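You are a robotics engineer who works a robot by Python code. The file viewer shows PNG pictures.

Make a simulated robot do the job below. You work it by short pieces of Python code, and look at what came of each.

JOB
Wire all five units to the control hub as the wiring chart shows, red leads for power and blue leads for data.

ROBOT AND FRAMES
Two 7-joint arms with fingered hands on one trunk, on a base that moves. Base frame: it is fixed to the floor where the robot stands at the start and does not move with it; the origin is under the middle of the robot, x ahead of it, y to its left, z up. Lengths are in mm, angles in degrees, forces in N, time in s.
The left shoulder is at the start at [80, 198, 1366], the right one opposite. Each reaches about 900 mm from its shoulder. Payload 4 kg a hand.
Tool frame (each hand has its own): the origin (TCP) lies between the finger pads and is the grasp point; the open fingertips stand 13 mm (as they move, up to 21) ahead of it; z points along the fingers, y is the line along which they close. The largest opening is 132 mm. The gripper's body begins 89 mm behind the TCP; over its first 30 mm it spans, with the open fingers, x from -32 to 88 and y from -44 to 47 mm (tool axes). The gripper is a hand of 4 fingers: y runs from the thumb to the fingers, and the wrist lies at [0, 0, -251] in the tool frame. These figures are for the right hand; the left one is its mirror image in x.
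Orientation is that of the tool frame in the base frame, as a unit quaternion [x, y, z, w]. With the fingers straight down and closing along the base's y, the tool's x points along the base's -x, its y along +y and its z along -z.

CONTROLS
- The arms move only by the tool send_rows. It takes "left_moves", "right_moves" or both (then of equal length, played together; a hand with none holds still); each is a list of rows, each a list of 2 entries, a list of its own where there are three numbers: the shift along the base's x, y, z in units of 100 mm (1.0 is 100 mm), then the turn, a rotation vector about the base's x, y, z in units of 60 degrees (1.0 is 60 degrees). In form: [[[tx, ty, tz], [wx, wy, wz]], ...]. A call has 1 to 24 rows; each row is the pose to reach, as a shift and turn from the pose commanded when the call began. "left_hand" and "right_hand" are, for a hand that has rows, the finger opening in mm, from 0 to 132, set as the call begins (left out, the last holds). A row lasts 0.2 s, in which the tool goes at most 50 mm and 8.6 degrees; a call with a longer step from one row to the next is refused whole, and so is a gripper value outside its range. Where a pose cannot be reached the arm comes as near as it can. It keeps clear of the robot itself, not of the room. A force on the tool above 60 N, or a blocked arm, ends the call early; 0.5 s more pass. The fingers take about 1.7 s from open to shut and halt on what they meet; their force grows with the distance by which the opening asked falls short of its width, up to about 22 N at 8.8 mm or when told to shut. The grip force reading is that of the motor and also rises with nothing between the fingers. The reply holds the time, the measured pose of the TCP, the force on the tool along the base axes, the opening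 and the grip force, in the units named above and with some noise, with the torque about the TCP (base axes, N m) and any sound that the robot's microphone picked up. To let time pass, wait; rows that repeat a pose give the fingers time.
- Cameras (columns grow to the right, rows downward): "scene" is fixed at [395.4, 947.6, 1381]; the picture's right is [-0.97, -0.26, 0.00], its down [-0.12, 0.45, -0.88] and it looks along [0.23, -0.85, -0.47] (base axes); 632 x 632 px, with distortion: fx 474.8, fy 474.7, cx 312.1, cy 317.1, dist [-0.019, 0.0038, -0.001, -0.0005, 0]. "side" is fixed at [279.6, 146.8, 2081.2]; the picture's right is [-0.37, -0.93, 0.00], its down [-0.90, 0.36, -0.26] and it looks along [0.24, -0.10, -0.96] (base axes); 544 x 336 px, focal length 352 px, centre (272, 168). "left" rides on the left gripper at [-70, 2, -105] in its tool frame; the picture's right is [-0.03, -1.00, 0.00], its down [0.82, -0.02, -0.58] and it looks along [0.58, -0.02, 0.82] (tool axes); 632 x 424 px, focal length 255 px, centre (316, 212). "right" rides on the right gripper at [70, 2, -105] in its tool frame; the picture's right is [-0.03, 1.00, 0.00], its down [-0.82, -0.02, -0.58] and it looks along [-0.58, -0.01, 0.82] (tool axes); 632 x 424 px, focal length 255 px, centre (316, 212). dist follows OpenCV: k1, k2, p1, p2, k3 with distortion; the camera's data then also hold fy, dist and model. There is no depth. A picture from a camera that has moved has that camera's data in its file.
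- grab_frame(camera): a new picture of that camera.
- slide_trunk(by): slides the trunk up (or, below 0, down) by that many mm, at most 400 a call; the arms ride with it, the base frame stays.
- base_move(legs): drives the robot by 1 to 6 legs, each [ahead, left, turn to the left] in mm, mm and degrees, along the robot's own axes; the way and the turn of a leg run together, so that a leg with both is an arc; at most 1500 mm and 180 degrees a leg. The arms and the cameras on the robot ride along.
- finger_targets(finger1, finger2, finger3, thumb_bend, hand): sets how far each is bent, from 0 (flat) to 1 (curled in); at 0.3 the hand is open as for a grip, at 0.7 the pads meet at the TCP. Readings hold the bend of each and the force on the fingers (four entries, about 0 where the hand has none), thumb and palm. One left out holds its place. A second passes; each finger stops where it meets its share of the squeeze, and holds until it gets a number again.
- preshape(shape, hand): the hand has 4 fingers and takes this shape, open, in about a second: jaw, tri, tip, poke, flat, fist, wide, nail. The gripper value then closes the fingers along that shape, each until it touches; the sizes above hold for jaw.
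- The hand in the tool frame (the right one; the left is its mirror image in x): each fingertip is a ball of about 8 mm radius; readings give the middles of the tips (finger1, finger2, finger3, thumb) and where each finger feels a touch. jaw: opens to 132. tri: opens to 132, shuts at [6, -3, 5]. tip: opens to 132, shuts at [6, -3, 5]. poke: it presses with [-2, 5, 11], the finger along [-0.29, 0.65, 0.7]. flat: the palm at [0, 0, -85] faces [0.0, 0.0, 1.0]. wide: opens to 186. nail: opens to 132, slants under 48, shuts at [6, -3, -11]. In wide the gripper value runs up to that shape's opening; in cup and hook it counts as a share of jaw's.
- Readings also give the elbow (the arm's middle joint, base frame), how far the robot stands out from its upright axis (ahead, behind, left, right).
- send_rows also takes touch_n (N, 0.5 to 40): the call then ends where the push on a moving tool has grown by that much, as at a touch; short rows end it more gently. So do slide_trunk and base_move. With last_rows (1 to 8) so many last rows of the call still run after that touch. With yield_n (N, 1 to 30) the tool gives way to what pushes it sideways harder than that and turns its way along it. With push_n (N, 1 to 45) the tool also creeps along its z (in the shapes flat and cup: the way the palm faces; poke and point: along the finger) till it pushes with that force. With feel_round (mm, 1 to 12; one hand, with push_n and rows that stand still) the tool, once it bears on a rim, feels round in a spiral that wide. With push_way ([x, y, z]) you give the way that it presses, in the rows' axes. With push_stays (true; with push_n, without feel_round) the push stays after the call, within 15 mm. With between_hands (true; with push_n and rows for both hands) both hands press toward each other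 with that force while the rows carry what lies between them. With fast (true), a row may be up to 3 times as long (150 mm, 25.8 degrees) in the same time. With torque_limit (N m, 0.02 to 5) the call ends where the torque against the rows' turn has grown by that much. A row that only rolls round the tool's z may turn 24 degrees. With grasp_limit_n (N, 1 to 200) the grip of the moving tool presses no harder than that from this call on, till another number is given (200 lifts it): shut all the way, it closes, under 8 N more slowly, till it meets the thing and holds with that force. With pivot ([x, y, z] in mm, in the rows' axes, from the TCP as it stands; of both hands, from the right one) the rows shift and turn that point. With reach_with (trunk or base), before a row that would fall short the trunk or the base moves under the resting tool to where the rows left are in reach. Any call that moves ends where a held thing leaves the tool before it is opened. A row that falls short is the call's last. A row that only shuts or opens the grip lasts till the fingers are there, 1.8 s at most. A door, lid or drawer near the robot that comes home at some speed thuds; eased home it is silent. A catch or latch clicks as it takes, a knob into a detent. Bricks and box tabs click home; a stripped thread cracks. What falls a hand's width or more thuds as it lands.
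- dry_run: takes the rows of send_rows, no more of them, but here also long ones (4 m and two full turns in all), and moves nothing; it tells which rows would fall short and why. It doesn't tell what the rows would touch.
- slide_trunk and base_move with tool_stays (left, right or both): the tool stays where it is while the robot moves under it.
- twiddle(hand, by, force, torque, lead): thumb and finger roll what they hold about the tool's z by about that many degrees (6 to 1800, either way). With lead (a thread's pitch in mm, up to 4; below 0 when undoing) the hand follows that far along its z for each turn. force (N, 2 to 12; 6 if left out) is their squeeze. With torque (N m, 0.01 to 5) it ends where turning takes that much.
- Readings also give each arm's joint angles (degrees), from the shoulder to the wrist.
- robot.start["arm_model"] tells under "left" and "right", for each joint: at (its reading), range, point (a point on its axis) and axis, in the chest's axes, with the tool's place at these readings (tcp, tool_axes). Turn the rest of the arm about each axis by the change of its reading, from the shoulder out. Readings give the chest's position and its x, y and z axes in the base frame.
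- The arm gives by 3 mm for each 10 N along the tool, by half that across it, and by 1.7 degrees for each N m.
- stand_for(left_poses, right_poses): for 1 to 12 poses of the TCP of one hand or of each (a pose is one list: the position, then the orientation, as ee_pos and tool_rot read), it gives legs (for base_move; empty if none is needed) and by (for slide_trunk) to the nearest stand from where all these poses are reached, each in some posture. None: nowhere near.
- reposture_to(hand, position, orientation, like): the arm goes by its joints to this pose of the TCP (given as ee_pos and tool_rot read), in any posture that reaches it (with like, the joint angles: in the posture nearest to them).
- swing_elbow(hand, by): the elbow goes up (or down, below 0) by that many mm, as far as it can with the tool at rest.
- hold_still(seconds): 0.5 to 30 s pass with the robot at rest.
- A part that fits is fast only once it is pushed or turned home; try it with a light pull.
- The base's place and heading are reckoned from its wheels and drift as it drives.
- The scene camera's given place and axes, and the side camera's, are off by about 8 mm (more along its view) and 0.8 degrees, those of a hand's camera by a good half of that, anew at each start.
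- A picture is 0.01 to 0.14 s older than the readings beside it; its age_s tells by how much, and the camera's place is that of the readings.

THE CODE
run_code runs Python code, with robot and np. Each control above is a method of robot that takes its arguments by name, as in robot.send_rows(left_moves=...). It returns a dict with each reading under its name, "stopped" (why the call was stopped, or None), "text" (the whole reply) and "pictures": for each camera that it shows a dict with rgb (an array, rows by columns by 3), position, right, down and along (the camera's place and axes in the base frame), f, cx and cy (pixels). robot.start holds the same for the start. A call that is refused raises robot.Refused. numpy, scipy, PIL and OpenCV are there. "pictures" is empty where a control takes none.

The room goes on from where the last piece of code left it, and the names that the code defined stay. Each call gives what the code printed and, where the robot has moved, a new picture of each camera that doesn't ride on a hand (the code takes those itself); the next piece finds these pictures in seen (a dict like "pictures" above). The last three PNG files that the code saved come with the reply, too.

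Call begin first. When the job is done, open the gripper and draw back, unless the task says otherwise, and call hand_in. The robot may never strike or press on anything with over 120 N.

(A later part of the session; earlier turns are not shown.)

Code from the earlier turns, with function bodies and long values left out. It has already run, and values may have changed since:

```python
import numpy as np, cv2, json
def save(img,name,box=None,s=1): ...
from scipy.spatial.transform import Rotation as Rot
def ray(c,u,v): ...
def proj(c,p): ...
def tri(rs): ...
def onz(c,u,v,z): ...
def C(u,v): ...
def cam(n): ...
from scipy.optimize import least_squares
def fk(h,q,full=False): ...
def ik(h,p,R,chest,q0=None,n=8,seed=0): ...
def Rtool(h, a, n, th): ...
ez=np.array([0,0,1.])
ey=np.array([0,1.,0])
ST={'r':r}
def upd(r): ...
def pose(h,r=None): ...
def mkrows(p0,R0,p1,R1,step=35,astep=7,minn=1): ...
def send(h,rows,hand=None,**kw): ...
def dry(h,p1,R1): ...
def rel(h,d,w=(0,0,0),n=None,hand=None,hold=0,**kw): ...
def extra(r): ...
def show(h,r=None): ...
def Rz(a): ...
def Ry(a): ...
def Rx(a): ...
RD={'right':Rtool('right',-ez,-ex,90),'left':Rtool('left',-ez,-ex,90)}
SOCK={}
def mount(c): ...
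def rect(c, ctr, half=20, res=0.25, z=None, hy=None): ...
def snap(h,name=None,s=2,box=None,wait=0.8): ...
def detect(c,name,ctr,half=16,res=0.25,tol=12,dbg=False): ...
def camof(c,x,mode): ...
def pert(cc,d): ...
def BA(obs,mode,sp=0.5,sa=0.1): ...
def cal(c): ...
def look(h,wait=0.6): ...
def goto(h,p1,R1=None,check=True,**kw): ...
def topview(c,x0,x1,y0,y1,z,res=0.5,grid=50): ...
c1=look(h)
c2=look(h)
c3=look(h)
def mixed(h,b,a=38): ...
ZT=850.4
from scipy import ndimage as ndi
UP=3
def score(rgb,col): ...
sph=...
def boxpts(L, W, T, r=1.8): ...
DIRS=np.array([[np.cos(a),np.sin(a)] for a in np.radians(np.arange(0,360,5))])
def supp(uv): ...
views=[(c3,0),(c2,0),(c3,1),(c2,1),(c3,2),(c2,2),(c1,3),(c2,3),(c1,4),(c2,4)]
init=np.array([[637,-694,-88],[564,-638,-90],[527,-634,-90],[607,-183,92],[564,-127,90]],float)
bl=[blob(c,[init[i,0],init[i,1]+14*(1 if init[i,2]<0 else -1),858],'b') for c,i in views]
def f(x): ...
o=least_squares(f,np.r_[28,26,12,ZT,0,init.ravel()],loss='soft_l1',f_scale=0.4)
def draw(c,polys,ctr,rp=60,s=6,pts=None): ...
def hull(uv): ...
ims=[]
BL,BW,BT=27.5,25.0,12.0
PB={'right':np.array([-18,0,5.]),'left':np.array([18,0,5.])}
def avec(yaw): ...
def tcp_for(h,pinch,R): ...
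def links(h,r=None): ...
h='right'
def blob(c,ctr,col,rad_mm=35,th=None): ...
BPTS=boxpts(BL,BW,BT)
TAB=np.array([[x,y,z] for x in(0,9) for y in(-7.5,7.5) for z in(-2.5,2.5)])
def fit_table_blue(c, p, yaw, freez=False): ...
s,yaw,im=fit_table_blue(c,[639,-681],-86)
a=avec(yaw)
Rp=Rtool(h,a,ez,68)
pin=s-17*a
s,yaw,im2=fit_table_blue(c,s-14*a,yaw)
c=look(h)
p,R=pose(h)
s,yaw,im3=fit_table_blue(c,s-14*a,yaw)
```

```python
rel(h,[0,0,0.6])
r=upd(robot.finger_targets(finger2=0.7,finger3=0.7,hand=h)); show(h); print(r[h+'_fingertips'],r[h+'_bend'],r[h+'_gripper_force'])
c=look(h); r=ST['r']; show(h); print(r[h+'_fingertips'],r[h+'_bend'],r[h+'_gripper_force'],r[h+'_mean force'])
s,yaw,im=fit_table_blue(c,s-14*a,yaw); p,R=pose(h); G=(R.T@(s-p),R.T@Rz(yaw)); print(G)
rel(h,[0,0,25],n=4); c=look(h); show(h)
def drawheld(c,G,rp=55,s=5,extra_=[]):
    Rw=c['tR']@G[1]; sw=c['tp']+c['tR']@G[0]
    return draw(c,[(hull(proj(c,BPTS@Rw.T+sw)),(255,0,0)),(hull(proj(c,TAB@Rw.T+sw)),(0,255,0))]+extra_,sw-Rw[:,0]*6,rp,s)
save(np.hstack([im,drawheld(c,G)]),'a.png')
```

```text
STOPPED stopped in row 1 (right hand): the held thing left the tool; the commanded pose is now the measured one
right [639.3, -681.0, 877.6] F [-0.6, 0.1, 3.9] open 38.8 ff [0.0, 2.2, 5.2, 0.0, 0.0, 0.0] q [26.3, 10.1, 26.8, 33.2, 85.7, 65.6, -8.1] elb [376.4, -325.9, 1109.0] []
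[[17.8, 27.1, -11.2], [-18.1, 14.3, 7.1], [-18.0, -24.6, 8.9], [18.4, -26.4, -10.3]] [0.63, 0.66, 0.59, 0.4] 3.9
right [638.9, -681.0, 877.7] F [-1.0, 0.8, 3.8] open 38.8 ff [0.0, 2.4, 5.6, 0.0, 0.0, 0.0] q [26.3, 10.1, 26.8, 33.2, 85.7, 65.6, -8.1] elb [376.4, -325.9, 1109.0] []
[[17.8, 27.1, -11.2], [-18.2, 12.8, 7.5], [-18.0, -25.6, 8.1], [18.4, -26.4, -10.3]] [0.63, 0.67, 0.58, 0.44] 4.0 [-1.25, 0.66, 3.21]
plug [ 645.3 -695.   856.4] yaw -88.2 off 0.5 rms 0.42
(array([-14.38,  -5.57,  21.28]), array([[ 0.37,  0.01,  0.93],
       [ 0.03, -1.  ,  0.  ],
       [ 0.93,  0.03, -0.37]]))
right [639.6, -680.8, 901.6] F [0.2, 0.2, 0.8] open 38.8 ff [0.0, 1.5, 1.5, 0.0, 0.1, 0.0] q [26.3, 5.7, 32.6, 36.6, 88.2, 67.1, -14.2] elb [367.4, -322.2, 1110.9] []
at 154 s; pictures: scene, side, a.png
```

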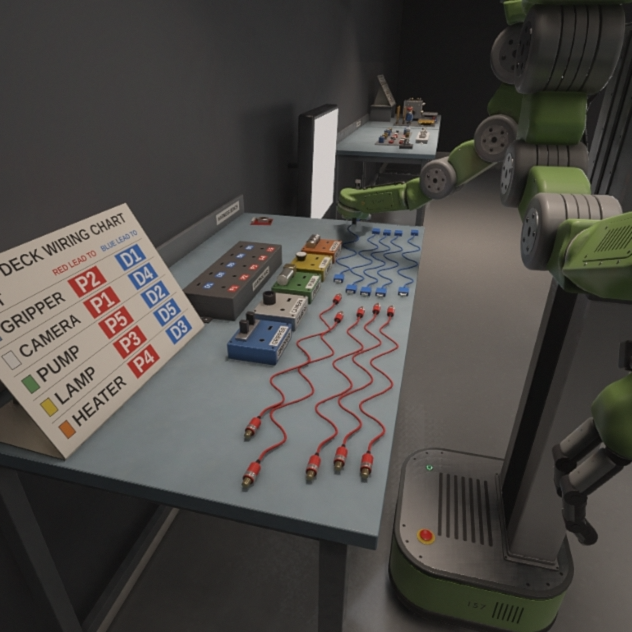

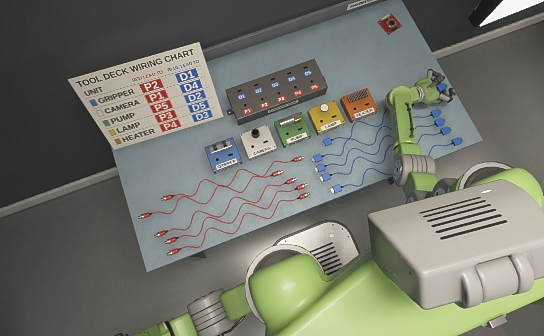

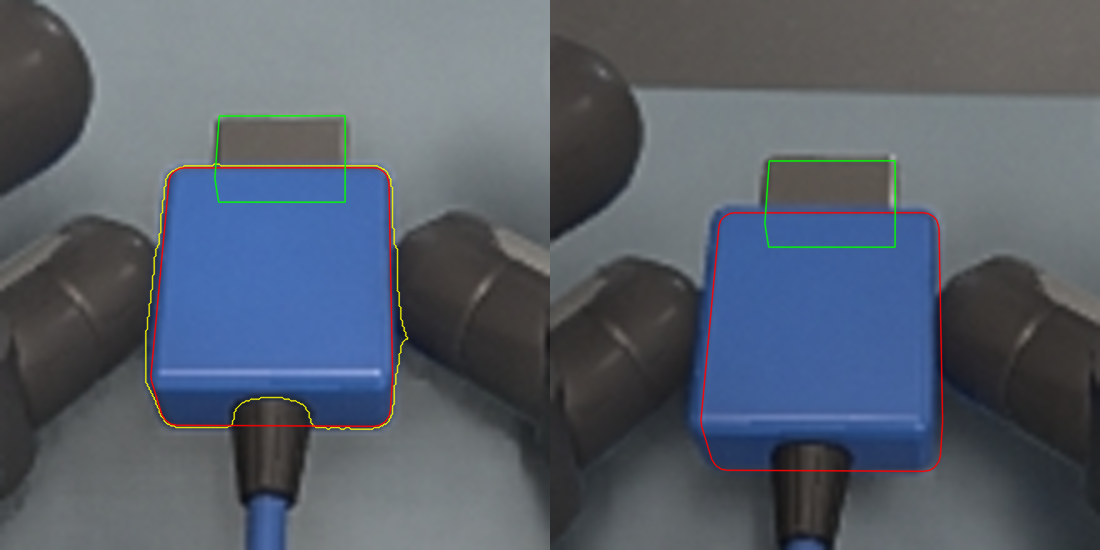

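```python
r=upd(robot.finger_targets(finger2=0.7,finger3=0.7,hand=h)); show(h); print(r[h+'_fingertips'],r[h+'_bend'],r[h+'_gripper_force'])
c=look(h,1.0); r=ST['r']; show(h); print(r[h+'_fingertips'],r[h+'_bend'],r[h+'_gripper_force'],r[h+'_mean force'])
print(r['text'])
save(drawheld(c,G),'a.png')
```

```text
right [639.6, -680.8, 901.6] F [0.4, -0.4, -0.4] open 38.8 ff [0.0, 6.5, 6.5, 0.0, 0.0, 0.0] q [26.3, 5.7, 32.6, 36.6, 88.3, 67.1, -14.2] elb [367.4, -322.2, 1110.9] []
[[17.8, 27.1, -11.2], [-17.9, 10.4, 5.4], [-17.5, -25.8, 9.4], [18.4, -26.4, -10.3]] [0.63, 0.68, 0.58, 0.44] 6.0
right [639.6, -680.8, 901.6] F [0.9, 0.5, -0.4] open 38.8 ff [0.0, 6.6, 6.5, 0.1, 0.0, 0.0] q [26.3, 5.7, 32.6, 36.6, 88.2, 67.1, -14.2] elb [367.4, -322.2, 1110.9] []
[[17.8, 27.1, -11.2], [-17.9, 10.4, 5.4], [-17.5, -25.8, 9.4], [18.4, -26.4, -10.3]] [0.63, 0.68, 0.58, 0.44] 6.5 [-0.37, -0.12, -0.51]
time: 156.3
left_ee_pos: [199.9, 617.3, 1019.5]
left_tool_rot: [0.707, 0.707, 0.0, 0.0]
left_wrist_force: [-0.1, -0.4, 0.2]
left_mean force: [0.19, -0.15, 0.36]
left_wrist_torque: [-0.01, 0.0, 0.01]
left_opening: 40.2
left_gripper_force: 0.1
left_shape: jaw
left_bend: [0.58, 0.58, 0.58, 0.58]
left_finger forces: [0.0, 0.0, 0.1, 0.0, 0.0, 0.0]
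left_fingertips: [[-19.0, 28.2, 5.0], [17.9, 28.4, 4.5], [17.6, -27.6, 4.3], [-17.5, -28.1, 4.9]]
left_joint angles: [94.4, 6.4, 59.1, 47.9, 118.2, 149.9, 23.8]
left_elbow: [222.1, 325.8, 1181.3]
right_ee_pos: [639.6, -680.8, 901.6]
right_tool_rot: [0.603, -0.568, 0.406, 0.385]
right_wrist_force: [0.9, 0.5, -0.4]
right_mean force: [-0.37, -0.12, -0.51]
right_wrist_torque: [-0.01, 0.02, -0.03]
right_opening: 38.8
right_gripper_force: 6.5
right_shape: fingers
right_bend: [0.63, 0.68, 0.58, 0.44]
right_finger forces: [0.0, 6.6, 6.5, 0.1, 0.0, 0.0]
right_fingertips: [[17.8, 27.1, -11.2], [-17.9, 10.4, 5.4], [-17.5, -25.8, 9.4], [18.4, -26.4, -10.3]]
right_touch: [-, [-18.3, 6.0, 5.4], [-18.3, -19.7, 8.1], -]
right_joint angles: [26.3, 5.7, 32.6, 36.6, 88.2, 67.1, -14.2]
right_elbow: [367.4, -322.2, 1110.9]
trunk travel left (down, up): [-796.0, 44.0]
robot x, y, heading: [156.9, -58.0, -0.2]
stands out: [559.0, 275.0, 736.0, 635.0]
chest position: [157.0, -57.7, 1387.2]
chest axes: [[1.0, -0.0007, -0.0011], [0.0007, 1.0, -0.0007], [0.0011, 0.0007, 1.0]]
at 156 s; pictures: scene, side, a.png
```

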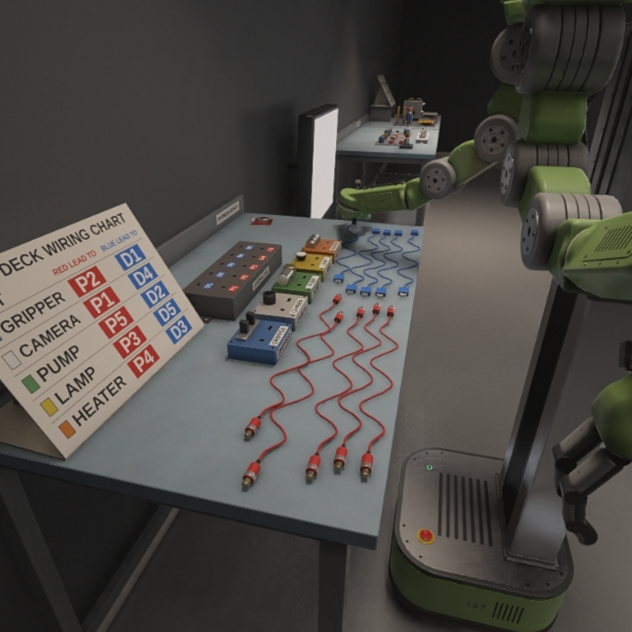

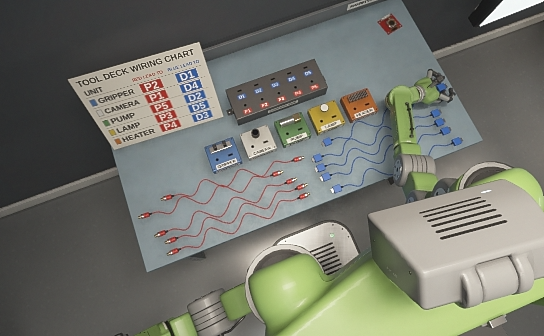

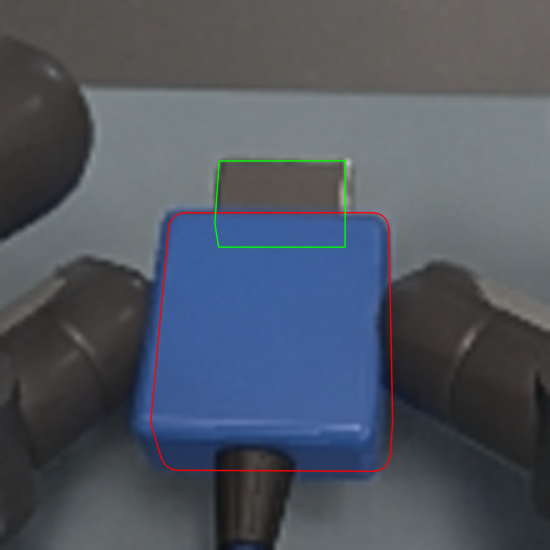

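```python
r=upd(robot.finger_targets(finger2=0.85,finger3=0.85,hand=h)); print(r[h+'_finger forces'],r[h+'_fingertips'])
r=rel(h,[0,0,-26],n=13,touch_n=1.5); show(h)
r=upd(robot.finger_targets(finger2=0.56,finger3=0.56,hand=h)); rel(h,[0,0,3]); c=look(h); print(ST['r'][h+'_fingertips'])
s,yaw,im=fit_table_blue(c,s-14*a,yaw)
a=avec(yaw); Rp=Rtool(h,a,ez,68); pin=s-17*a; pin[2]=ZT+9.8
goto(h,tcp_for(h,pin,Rp),Rp); c=look(h); s,yaw,im=fit_table_blue(c,s-14*a,yaw); p,R=pose(h); print('pinch',p+R@PB[h],'in tool',R.T@(s-17*avec(yaw)-p))
for b in (0.60,0.615,0.75):
    r=upd(robot.finger_targets(finger2=b,finger3=b,hand=h)); print(b,r[h+'_finger forces'],r[h+'_fingertips'][1:3],r[h+'_wrist_force'])
c=look(h); r=ST['r']; print(r[h+'_finger forces'],r[h+'_fingertips'][1:3],r[h+'_mean force'],r.get(h+'_touch'))
s,yaw,im=fit_table_blue(c,s-14*a,yaw); p,R=pose(h); G=(R.T@(s-p),R.T@Rz(yaw)); print(G)
rel(h,[0,0,25],n=4); c=look(h); show(h)
save(np.hstack([im,drawheld(c,G)]),'a.png')
```

```text
[0.0, 7.5, 7.3, 0.0, 0.1, 0.0] [[17.8, 27.1, -11.2], [-17.9, 11.8, 5.3], [-17.5, -25.8, 9.4], [18.4, -26.4, -10.3]]
STOPPED stopped in row 13 (right hand): the force on the tool changed by as much as was asked; the commanded pose now lies on the row's line, as far along as the tool got
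right [638.1, -680.5, 877.8] F [-0.1, -0.6, 0.1] open 38.7 ff [0.0, 7.6, 8.2, 0.0, 0.1, 0.0] q [26.3, 9.9, 27.0, 33.3, 85.8, 65.7, -8.4] elb [377.2, -328.2, 1108.3] ["stopped in row 13 (right hand): the force on the tool changed by as much as was asked; the commanded pose now lies on the row's line, as far along as the tool got"]
[[17.8, 27.1, -11.2], [-17.5, 31.0, 5.7], [-17.8, -31.0, 5.4], [18.4, -26.4, -10.3]]
plug [ 638.15 -692.32  856.4 ] yaw -91.2 off 0.49 rms 0.19
plug [ 637.6  -694.29  856.4 ] yaw -91.0 off 0.47 rms 0.21
pinch [ 638.03 -677.08  859.53] in tool [-20.83   0.13   6.35]
0.6 [0.1, 0.0, 0.1, 0.1, 0.0, 0.0] [[-18.0, 25.0, 4.6], [-18.0, -24.0, 5.4]] [-1.7, 1.0, -0.6]
0.615 [0.0, 0.1, 0.0, 0.0, 0.1, 0.0] [[-17.6, 23.1, 5.4], [-17.9, -22.7, 5.2]] [0.1, 0.4, 0.2]
0.75 [0.0, 7.3, 7.2, 0.0, 0.1, 0.0] [[-18.6, 17.7, 5.1], [-18.1, -19.9, 5.2]] [0.6, -0.1, -0.2]
[0.0, 7.2, 7.2, 0.0, 0.1, 0.0] [[-18.6, 17.7, 5.1], [-18.1, -19.9, 5.2]] [-0.15, -0.25, 0.11] [None, [-18.5, 13.1, 4.9], [-18.2, -12.8, 5.3], None]
plug [ 637.32 -693.78  856.4 ] yaw -90.9 off 0.54 rms 0.43
(array([-14.85,   0.19,  21.62]), array([[ 0.37, -0.  ,  0.93],
       [-0.  , -1.  ,  0.  ],
       [ 0.93, -0.  , -0.37]]))
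right [637.3, -679.8, 903.6] F [0.0, 0.0, 0.1] open 38.8 ff [0.0, 7.2, 7.2, 0.0, 0.0, 0.0] q [25.0, 10.1, 30.1, 33.6, 86.1, 73.3, -13.0] elb [388.5, -326.5, 1115.2] []
at 170 s; pictures: scene, side, a.png
```

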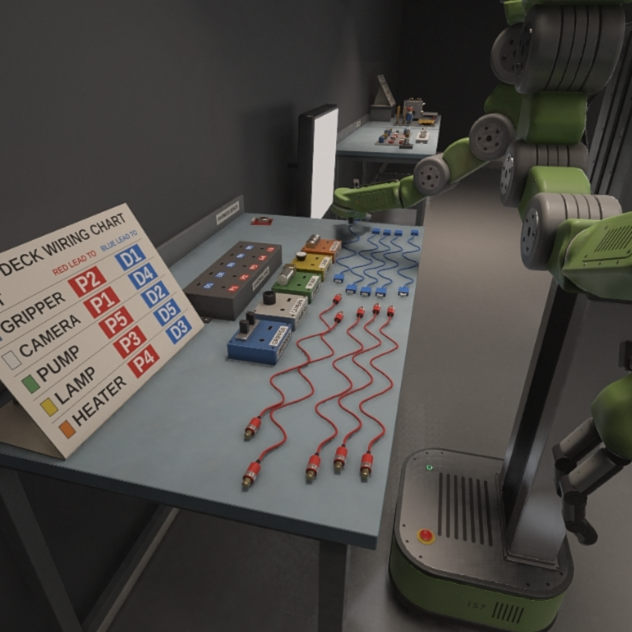

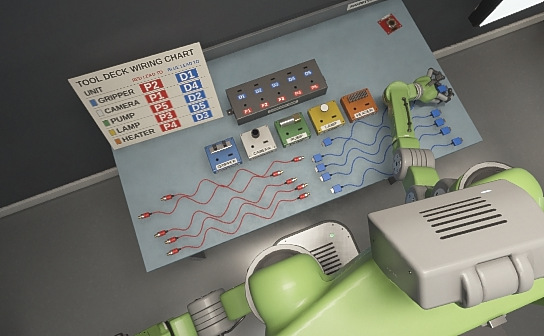

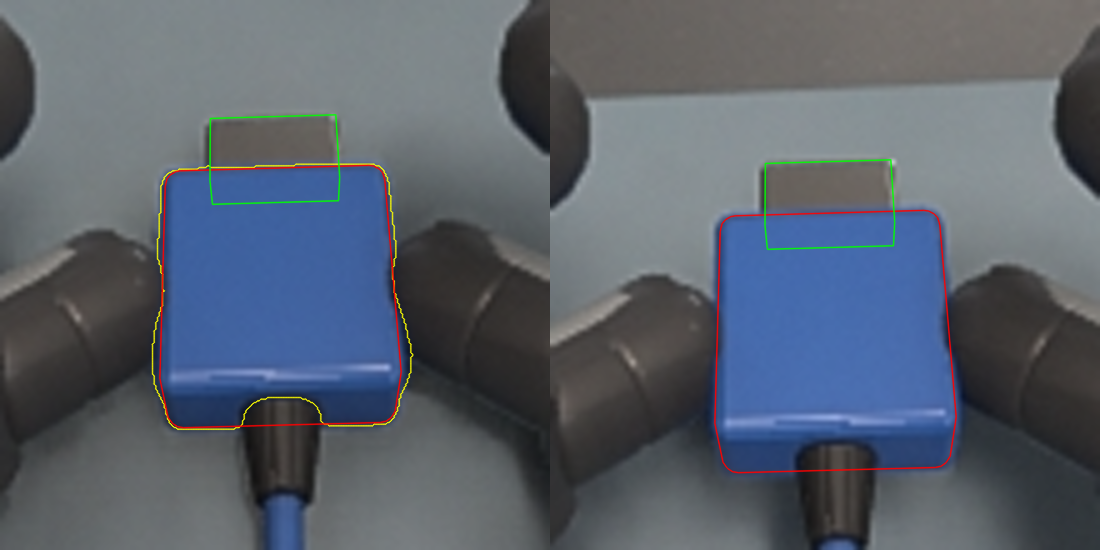

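```python
c=look(h,0); save(c,'a.png',s=1)
sc=seen['scene']; sd=seen['side']
print('panel corner',tri([ray(sc,311,218),ray(sd,478,26)]))
p,R=pose(h)
for t in ([650,-800,1050],[680,-900,1100],[680,-980,1150],[700,-900,1250]): print(t,dry(h,t,R)['text'].split('\n')[0][:200])
```

```text
panel corner (array([  905.63, -1053.24,   772.3 ]), [26.89, 26.89])
[650, -800, 1050] every row is in reach
[680, -900, 1100] every row is in reach
[680, -980, 1150] right hand would fall short: row 7, 8 (row 7: the arm is stretched; short by 19.0 mm and 0.0 degrees; no clear posture reaches the last pose from here; it does with the base 71.0 mm ahead and -71.0 to
[700, -900, 1250] every row is in reach
at 170 s; pictures: scene, side, a.png
```

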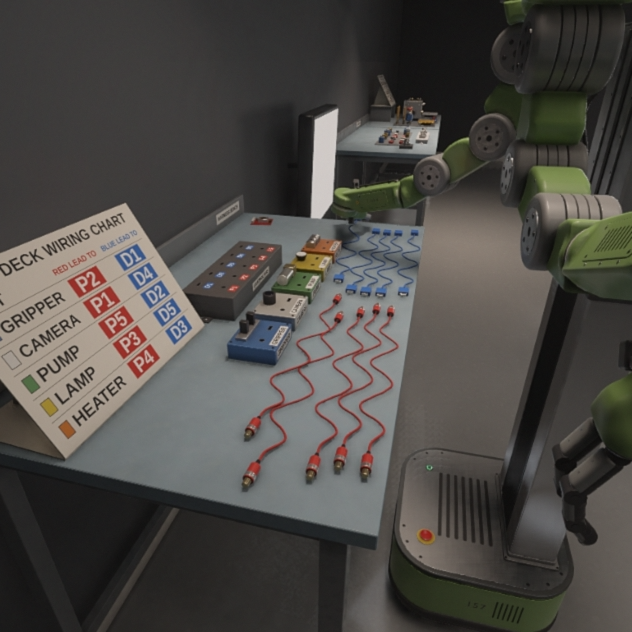

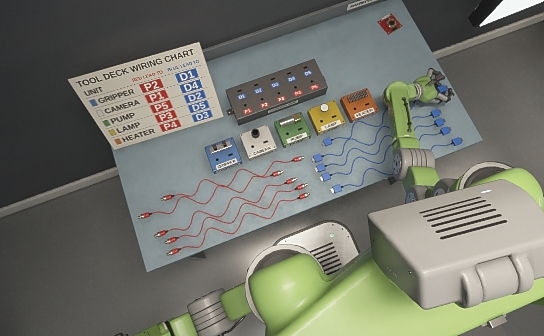

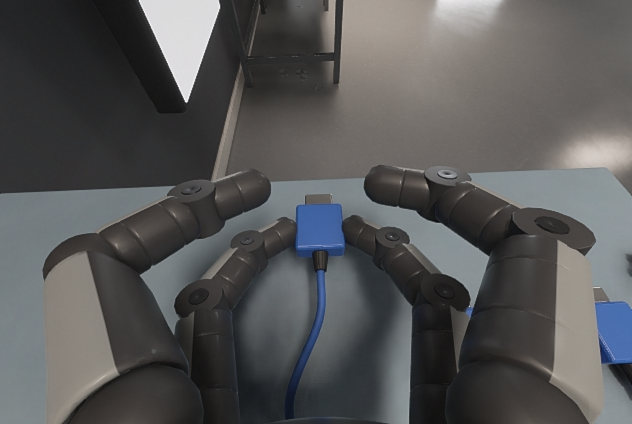

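```python
R1=Rtool(h,-ey,ez,68); R2=Rx(-25)@R1
goto(h,[650,-740,980],R1,step=20); goto(h,[680,-860,1080],R2,step=20); c=look(h); show(h)
def sideim(name='b.png',box=(180,40,500,240),s=4): save(cam('side'),name,box,s)
def sceneim(name='c.png',box=(170,150,450,400),s=4): save(cam('scene'),name,box,s)
save(drawheld(c,G),'a.png'); sideim(); sceneim(box=(250,120,450,320))
```

```text
right [678.1, -859.6, 1081.4] F [0.2, 0.3, -0.9] open 38.8 ff [0.0, 7.2, 7.1, 0.0, 0.1, 0.0] q [38.7, 51.8, 7.3, 8.3, 51.8, 65.2, 12.2] elb [465.1, -442.4, 1220.6] []
at 174 s; pictures: scene, side, a.png, b.png, c.png
```

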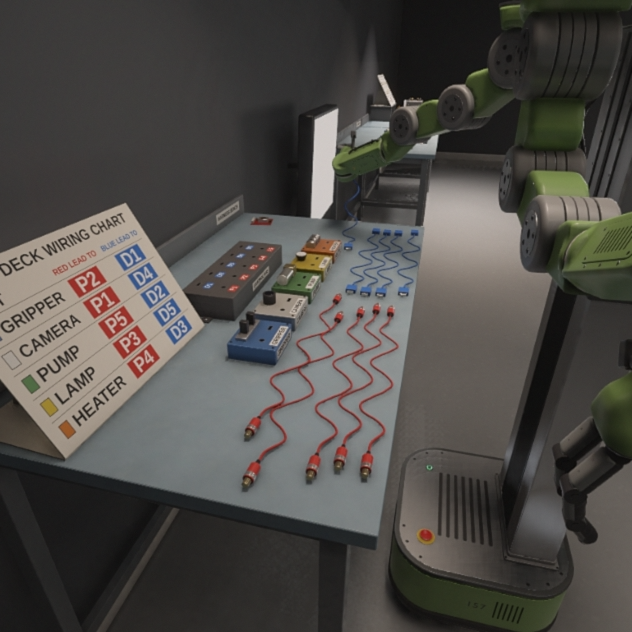

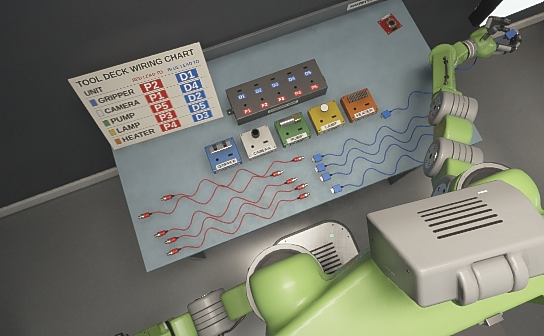

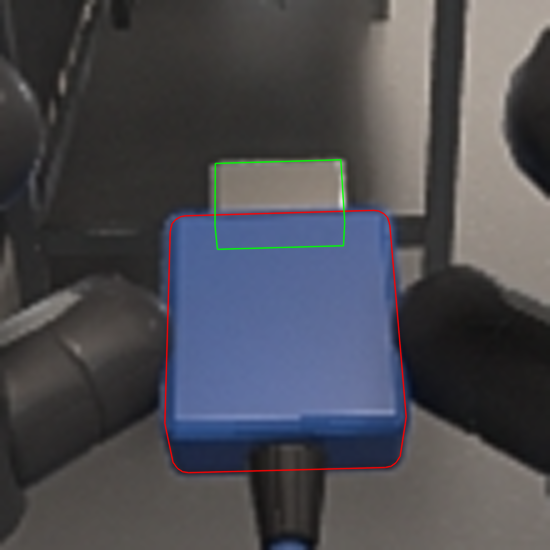

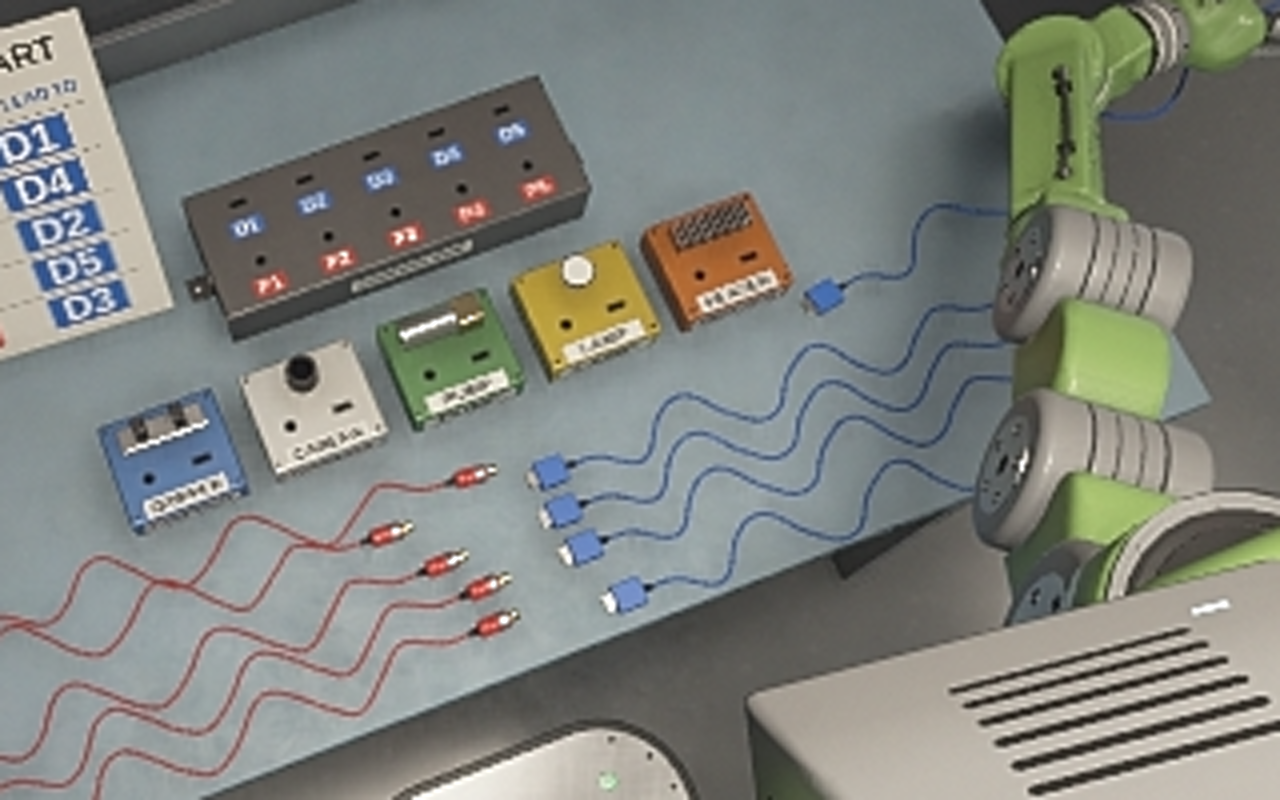

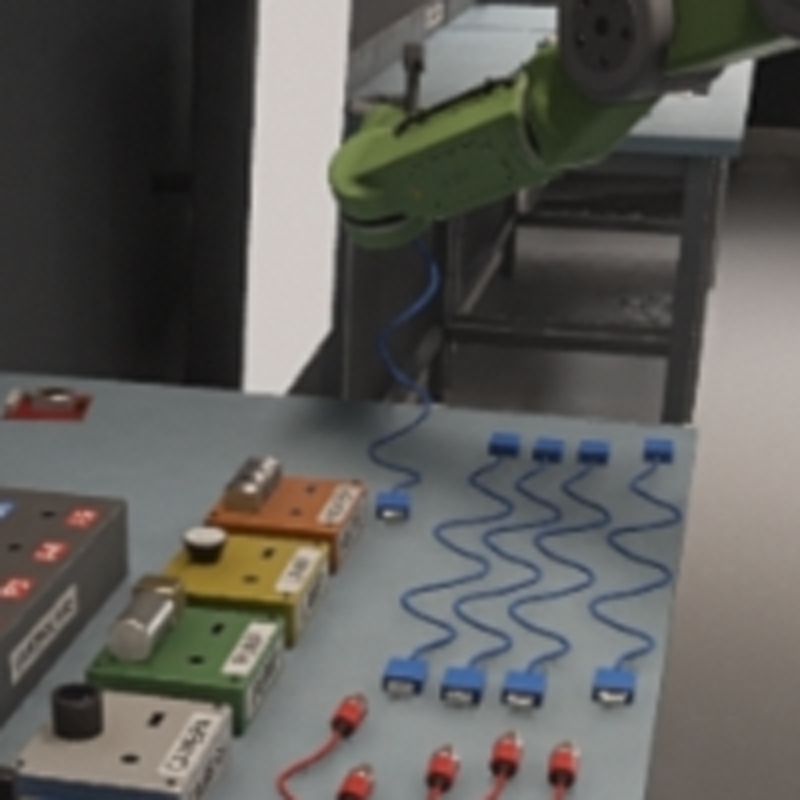

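```python
def Rins(G,nyaw=180):
    # tool orientation that makes the held plug point straight down, its top side facing nyaw
    a_=-ez; n_=avec(nyaw); Rp_=np.column_stack([a_,np.cross(n_,a_),n_]); return Rp_@G[1].T
def slerp(Ra,Rb,t): return Rot.from_rotvec(t*Rot.from_matrix(Rb@Ra.T).as_rotvec()).as_matrix()@Ra
Ri=Rins(G); print(Ri)
goto(h,[730,-720,1070],Rx(25)@R1,step=20); show(h)
goto(h,[770,-540,1050],Rins(G,235),step=20); show(h)
c=look(h); save(drawheld(c,G),'a.png'); sideim(); sceneim(box=(200,100,450,320))
```

```text
[[-0.93 -0.    0.37]
 [ 0.    1.    0.  ]
 [-0.37  0.   -0.93]]
right [731.5, -720.1, 1070.1] F [0.8, 0.3, -1.3] open 38.8 ff [0.0, 7.2, 7.1, 0.1, 0.0, 0.0] q [30.5, 35.3, 46.3, 15.4, 115.9, 89.9, -54.4] elb [469.3, -391.5, 1254.4] []
right [770.4, -538.4, 1049.7] F [0.0, -0.3, 0.8] open 38.8 ff [0.0, 7.1, 7.2, 0.1, 0.0, 0.0] q [36.8, 45.9, 33.7, 21.0, 158.2, 125.1, -41.5] elb [469.6, -433.8, 1263.3] []
at 180 s; pictures: scene, side, a.png, b.png, c.png
```

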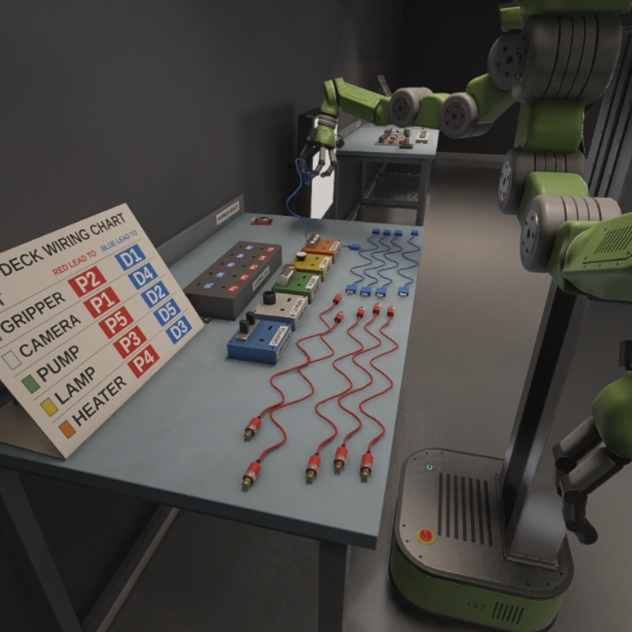

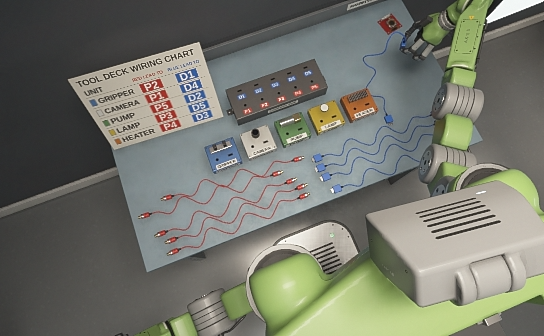

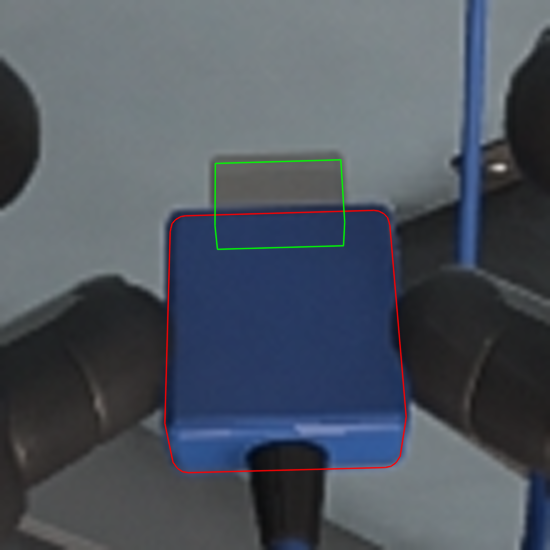

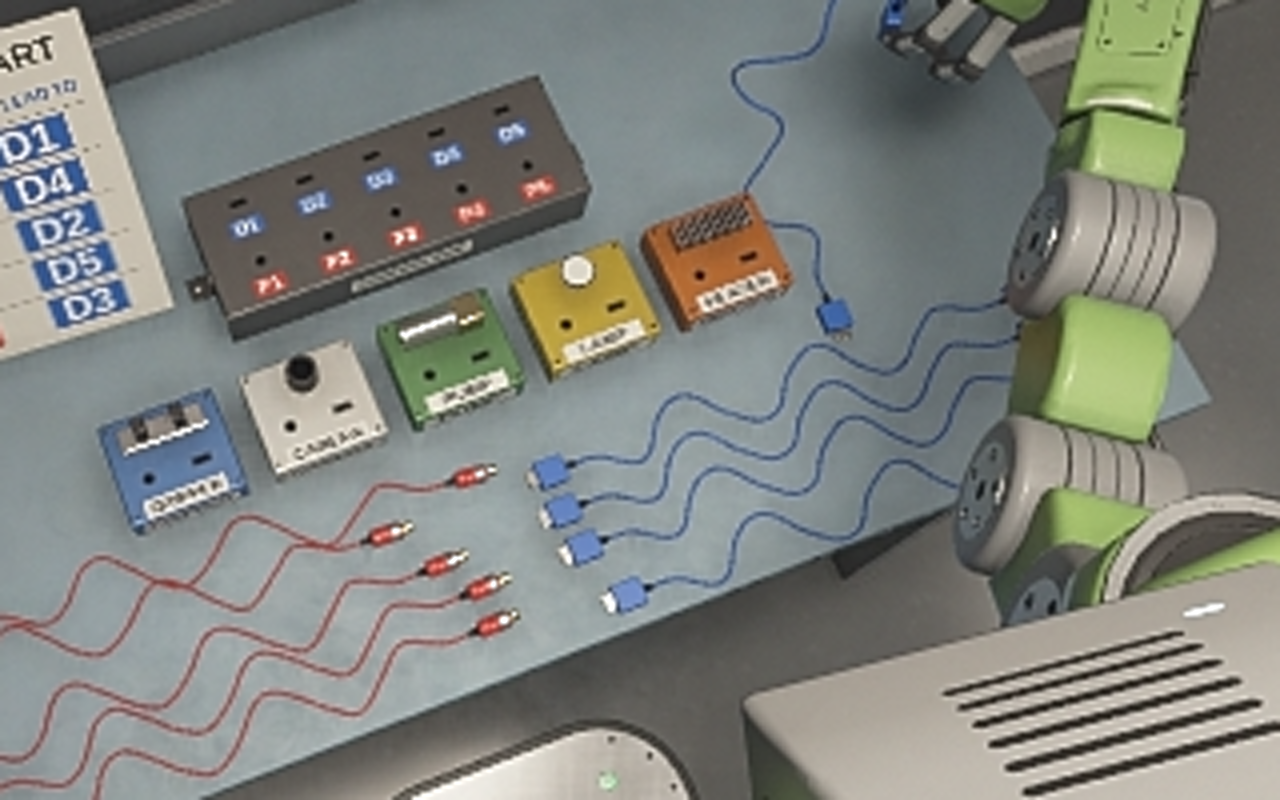

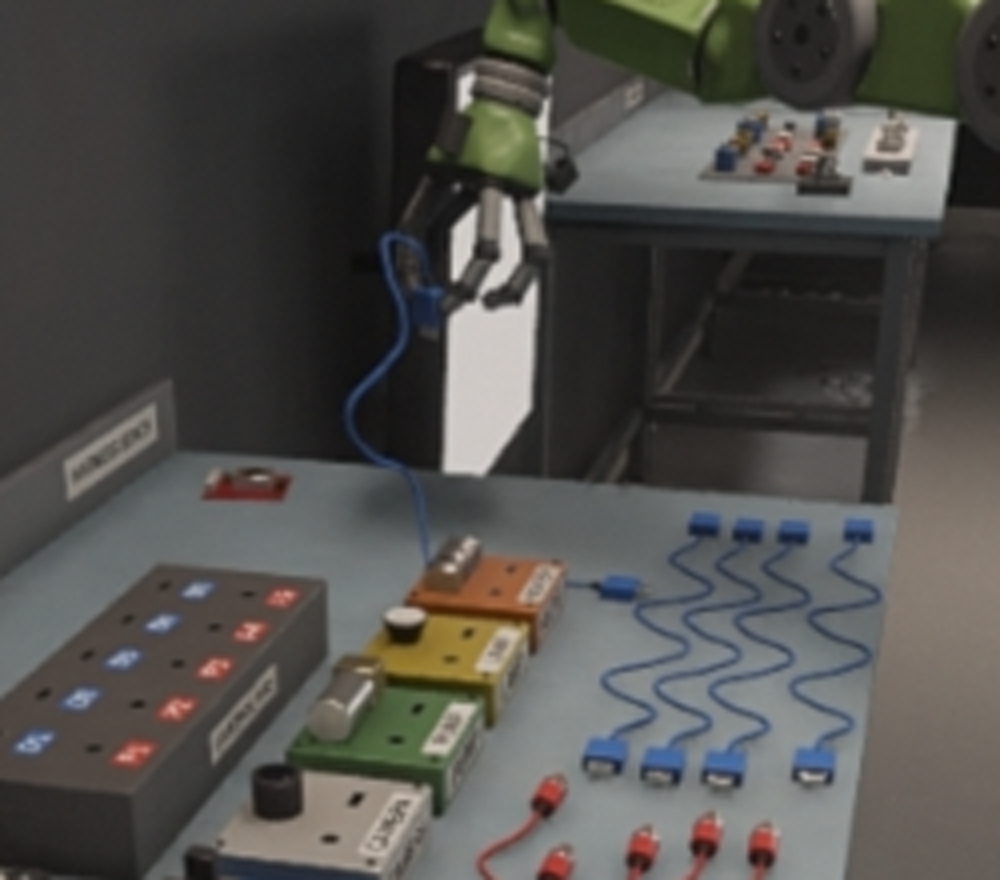

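```python
TABL=9.0
def tcp_tip(G,tip,R,L=TABL): return np.array(tip,float)-R@(G[0]+G[1][:,0]*L)
def tipnow(h,G,L=TABL):
    p,R=pose(h); return p+R@(G[0]+G[1][:,0]*L)
goto(h,tcp_tip(G,[860,-380,1000],Ri),Ri,step=20)
goto(h,tcp_tip(G,SOCK['D5']+[0,0,25],Ri),Ri,step=20); c=look(h); show(h); print(tipnow(h,G))
def socks(c,ks=None):
    out={}
    for k in (ks or SOCK):
        d=detect(c,k,SOCK[k],half=12,tol=6)
        if d: out[k]=(d[1]-SOCK[k])[:2].round(2)
    return out
def sockpoly(c,k,off=(0,0)):
    p=SOCK[k]+np.r_[off,0]
    q=np.array([[3.2,8.3,0],[3.2,-8.3,0],[-3.2,-8.3,0],[-3.2,8.3,0]]) if 'D' in k else np.array([[5*np.cos(t),5*np.sin(t),0] for t in np.linspace(0,6.28,20)])
    return (proj(c,p+q),(255,255,0))
print(socks(c))
save(c,'a.png',s=2); sideim(); sceneim(box=(170,120,420,340))
```

```text
right [875.2, -227.8, 957.8] F [0.0, 0.2, -1.0] open 38.8 ff [0.0, 7.2, 7.3, 0.0, 0.0, 0.1] q [-2.9, 28.4, 27.8, 45.9, 149.8, 96.4, 63.7] elb [473.5, -245.3, 1167.8] []
[ 896.98 -227.76  934.2 ]
{'P3': array([ 1.01, -1.46]), 'D3': array([ 0.53, -1.63]), 'P4': array([ 0.83, -0.81]), 'P5': array([ 0.74, -0.31])}
at 186 s; pictures: scene, side, a.png, b.png, c.png
```

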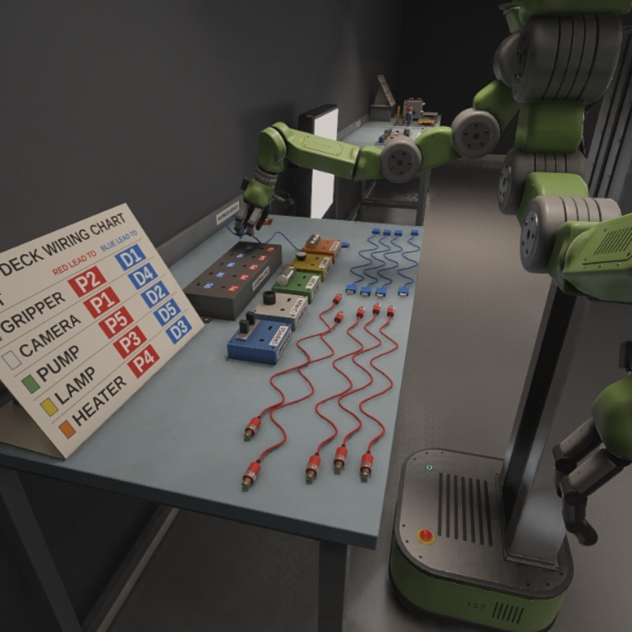

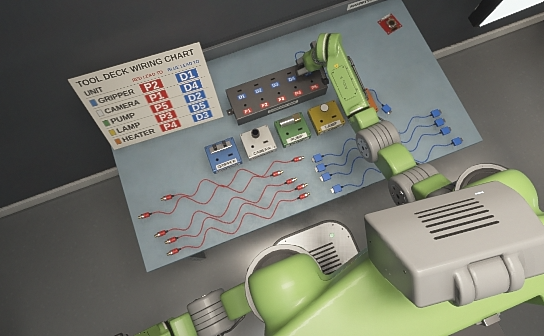

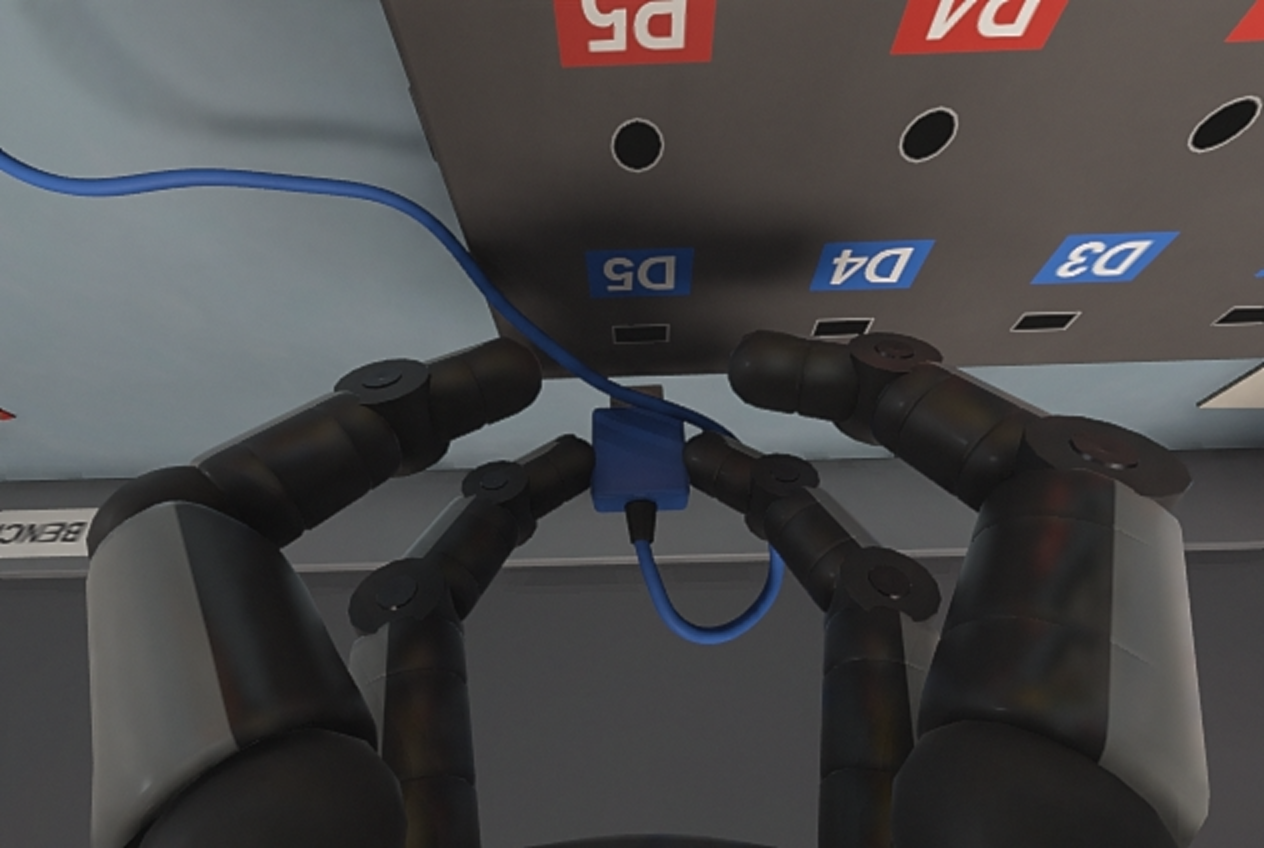

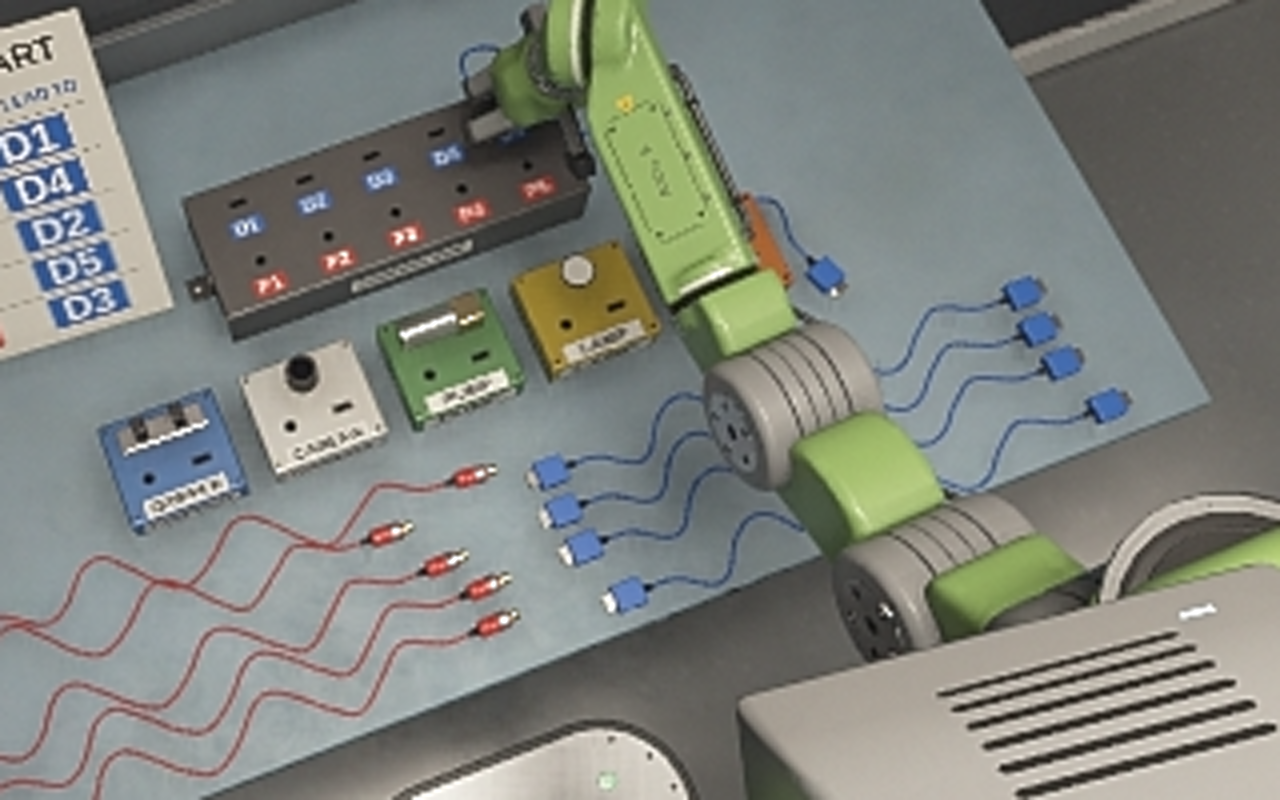

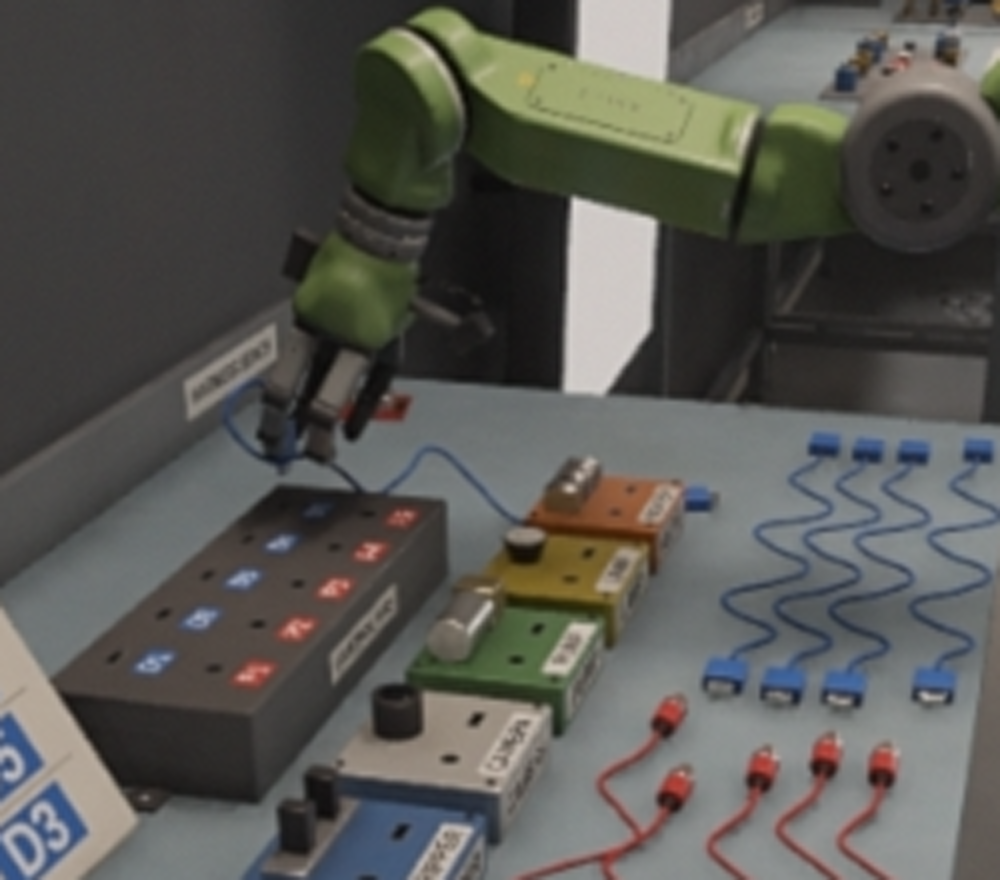

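```python
goto(h,tcp_tip(G,SOCK['D5']+[20,0,100],Ri),Ri,step=20); c=look(h); save(c,'a.png',s=1)
Rt=Rins(G,130)
goto(h,tcp_tip(G,SOCK['D5']+[20,20,100],Rt),Rt,step=20); c=look(h); show(h); save(c,'b.png',s=1); sceneim(box=(170,120,420,340),s=3)
```

```text
right [904.2, -188.6, 1033.7] F [0.0, -0.9, 0.4] open 38.8 ff [0.1, 7.1, 7.2, 0.0, 0.1, 0.0] q [-12.9, 58.4, 11.0, 28.3, 127.0, 105.5, 118.6] elb [542.1, -187.5, 1263.3] []
at 191 s; pictures: scene, side, a.png, b.png, c.png
```

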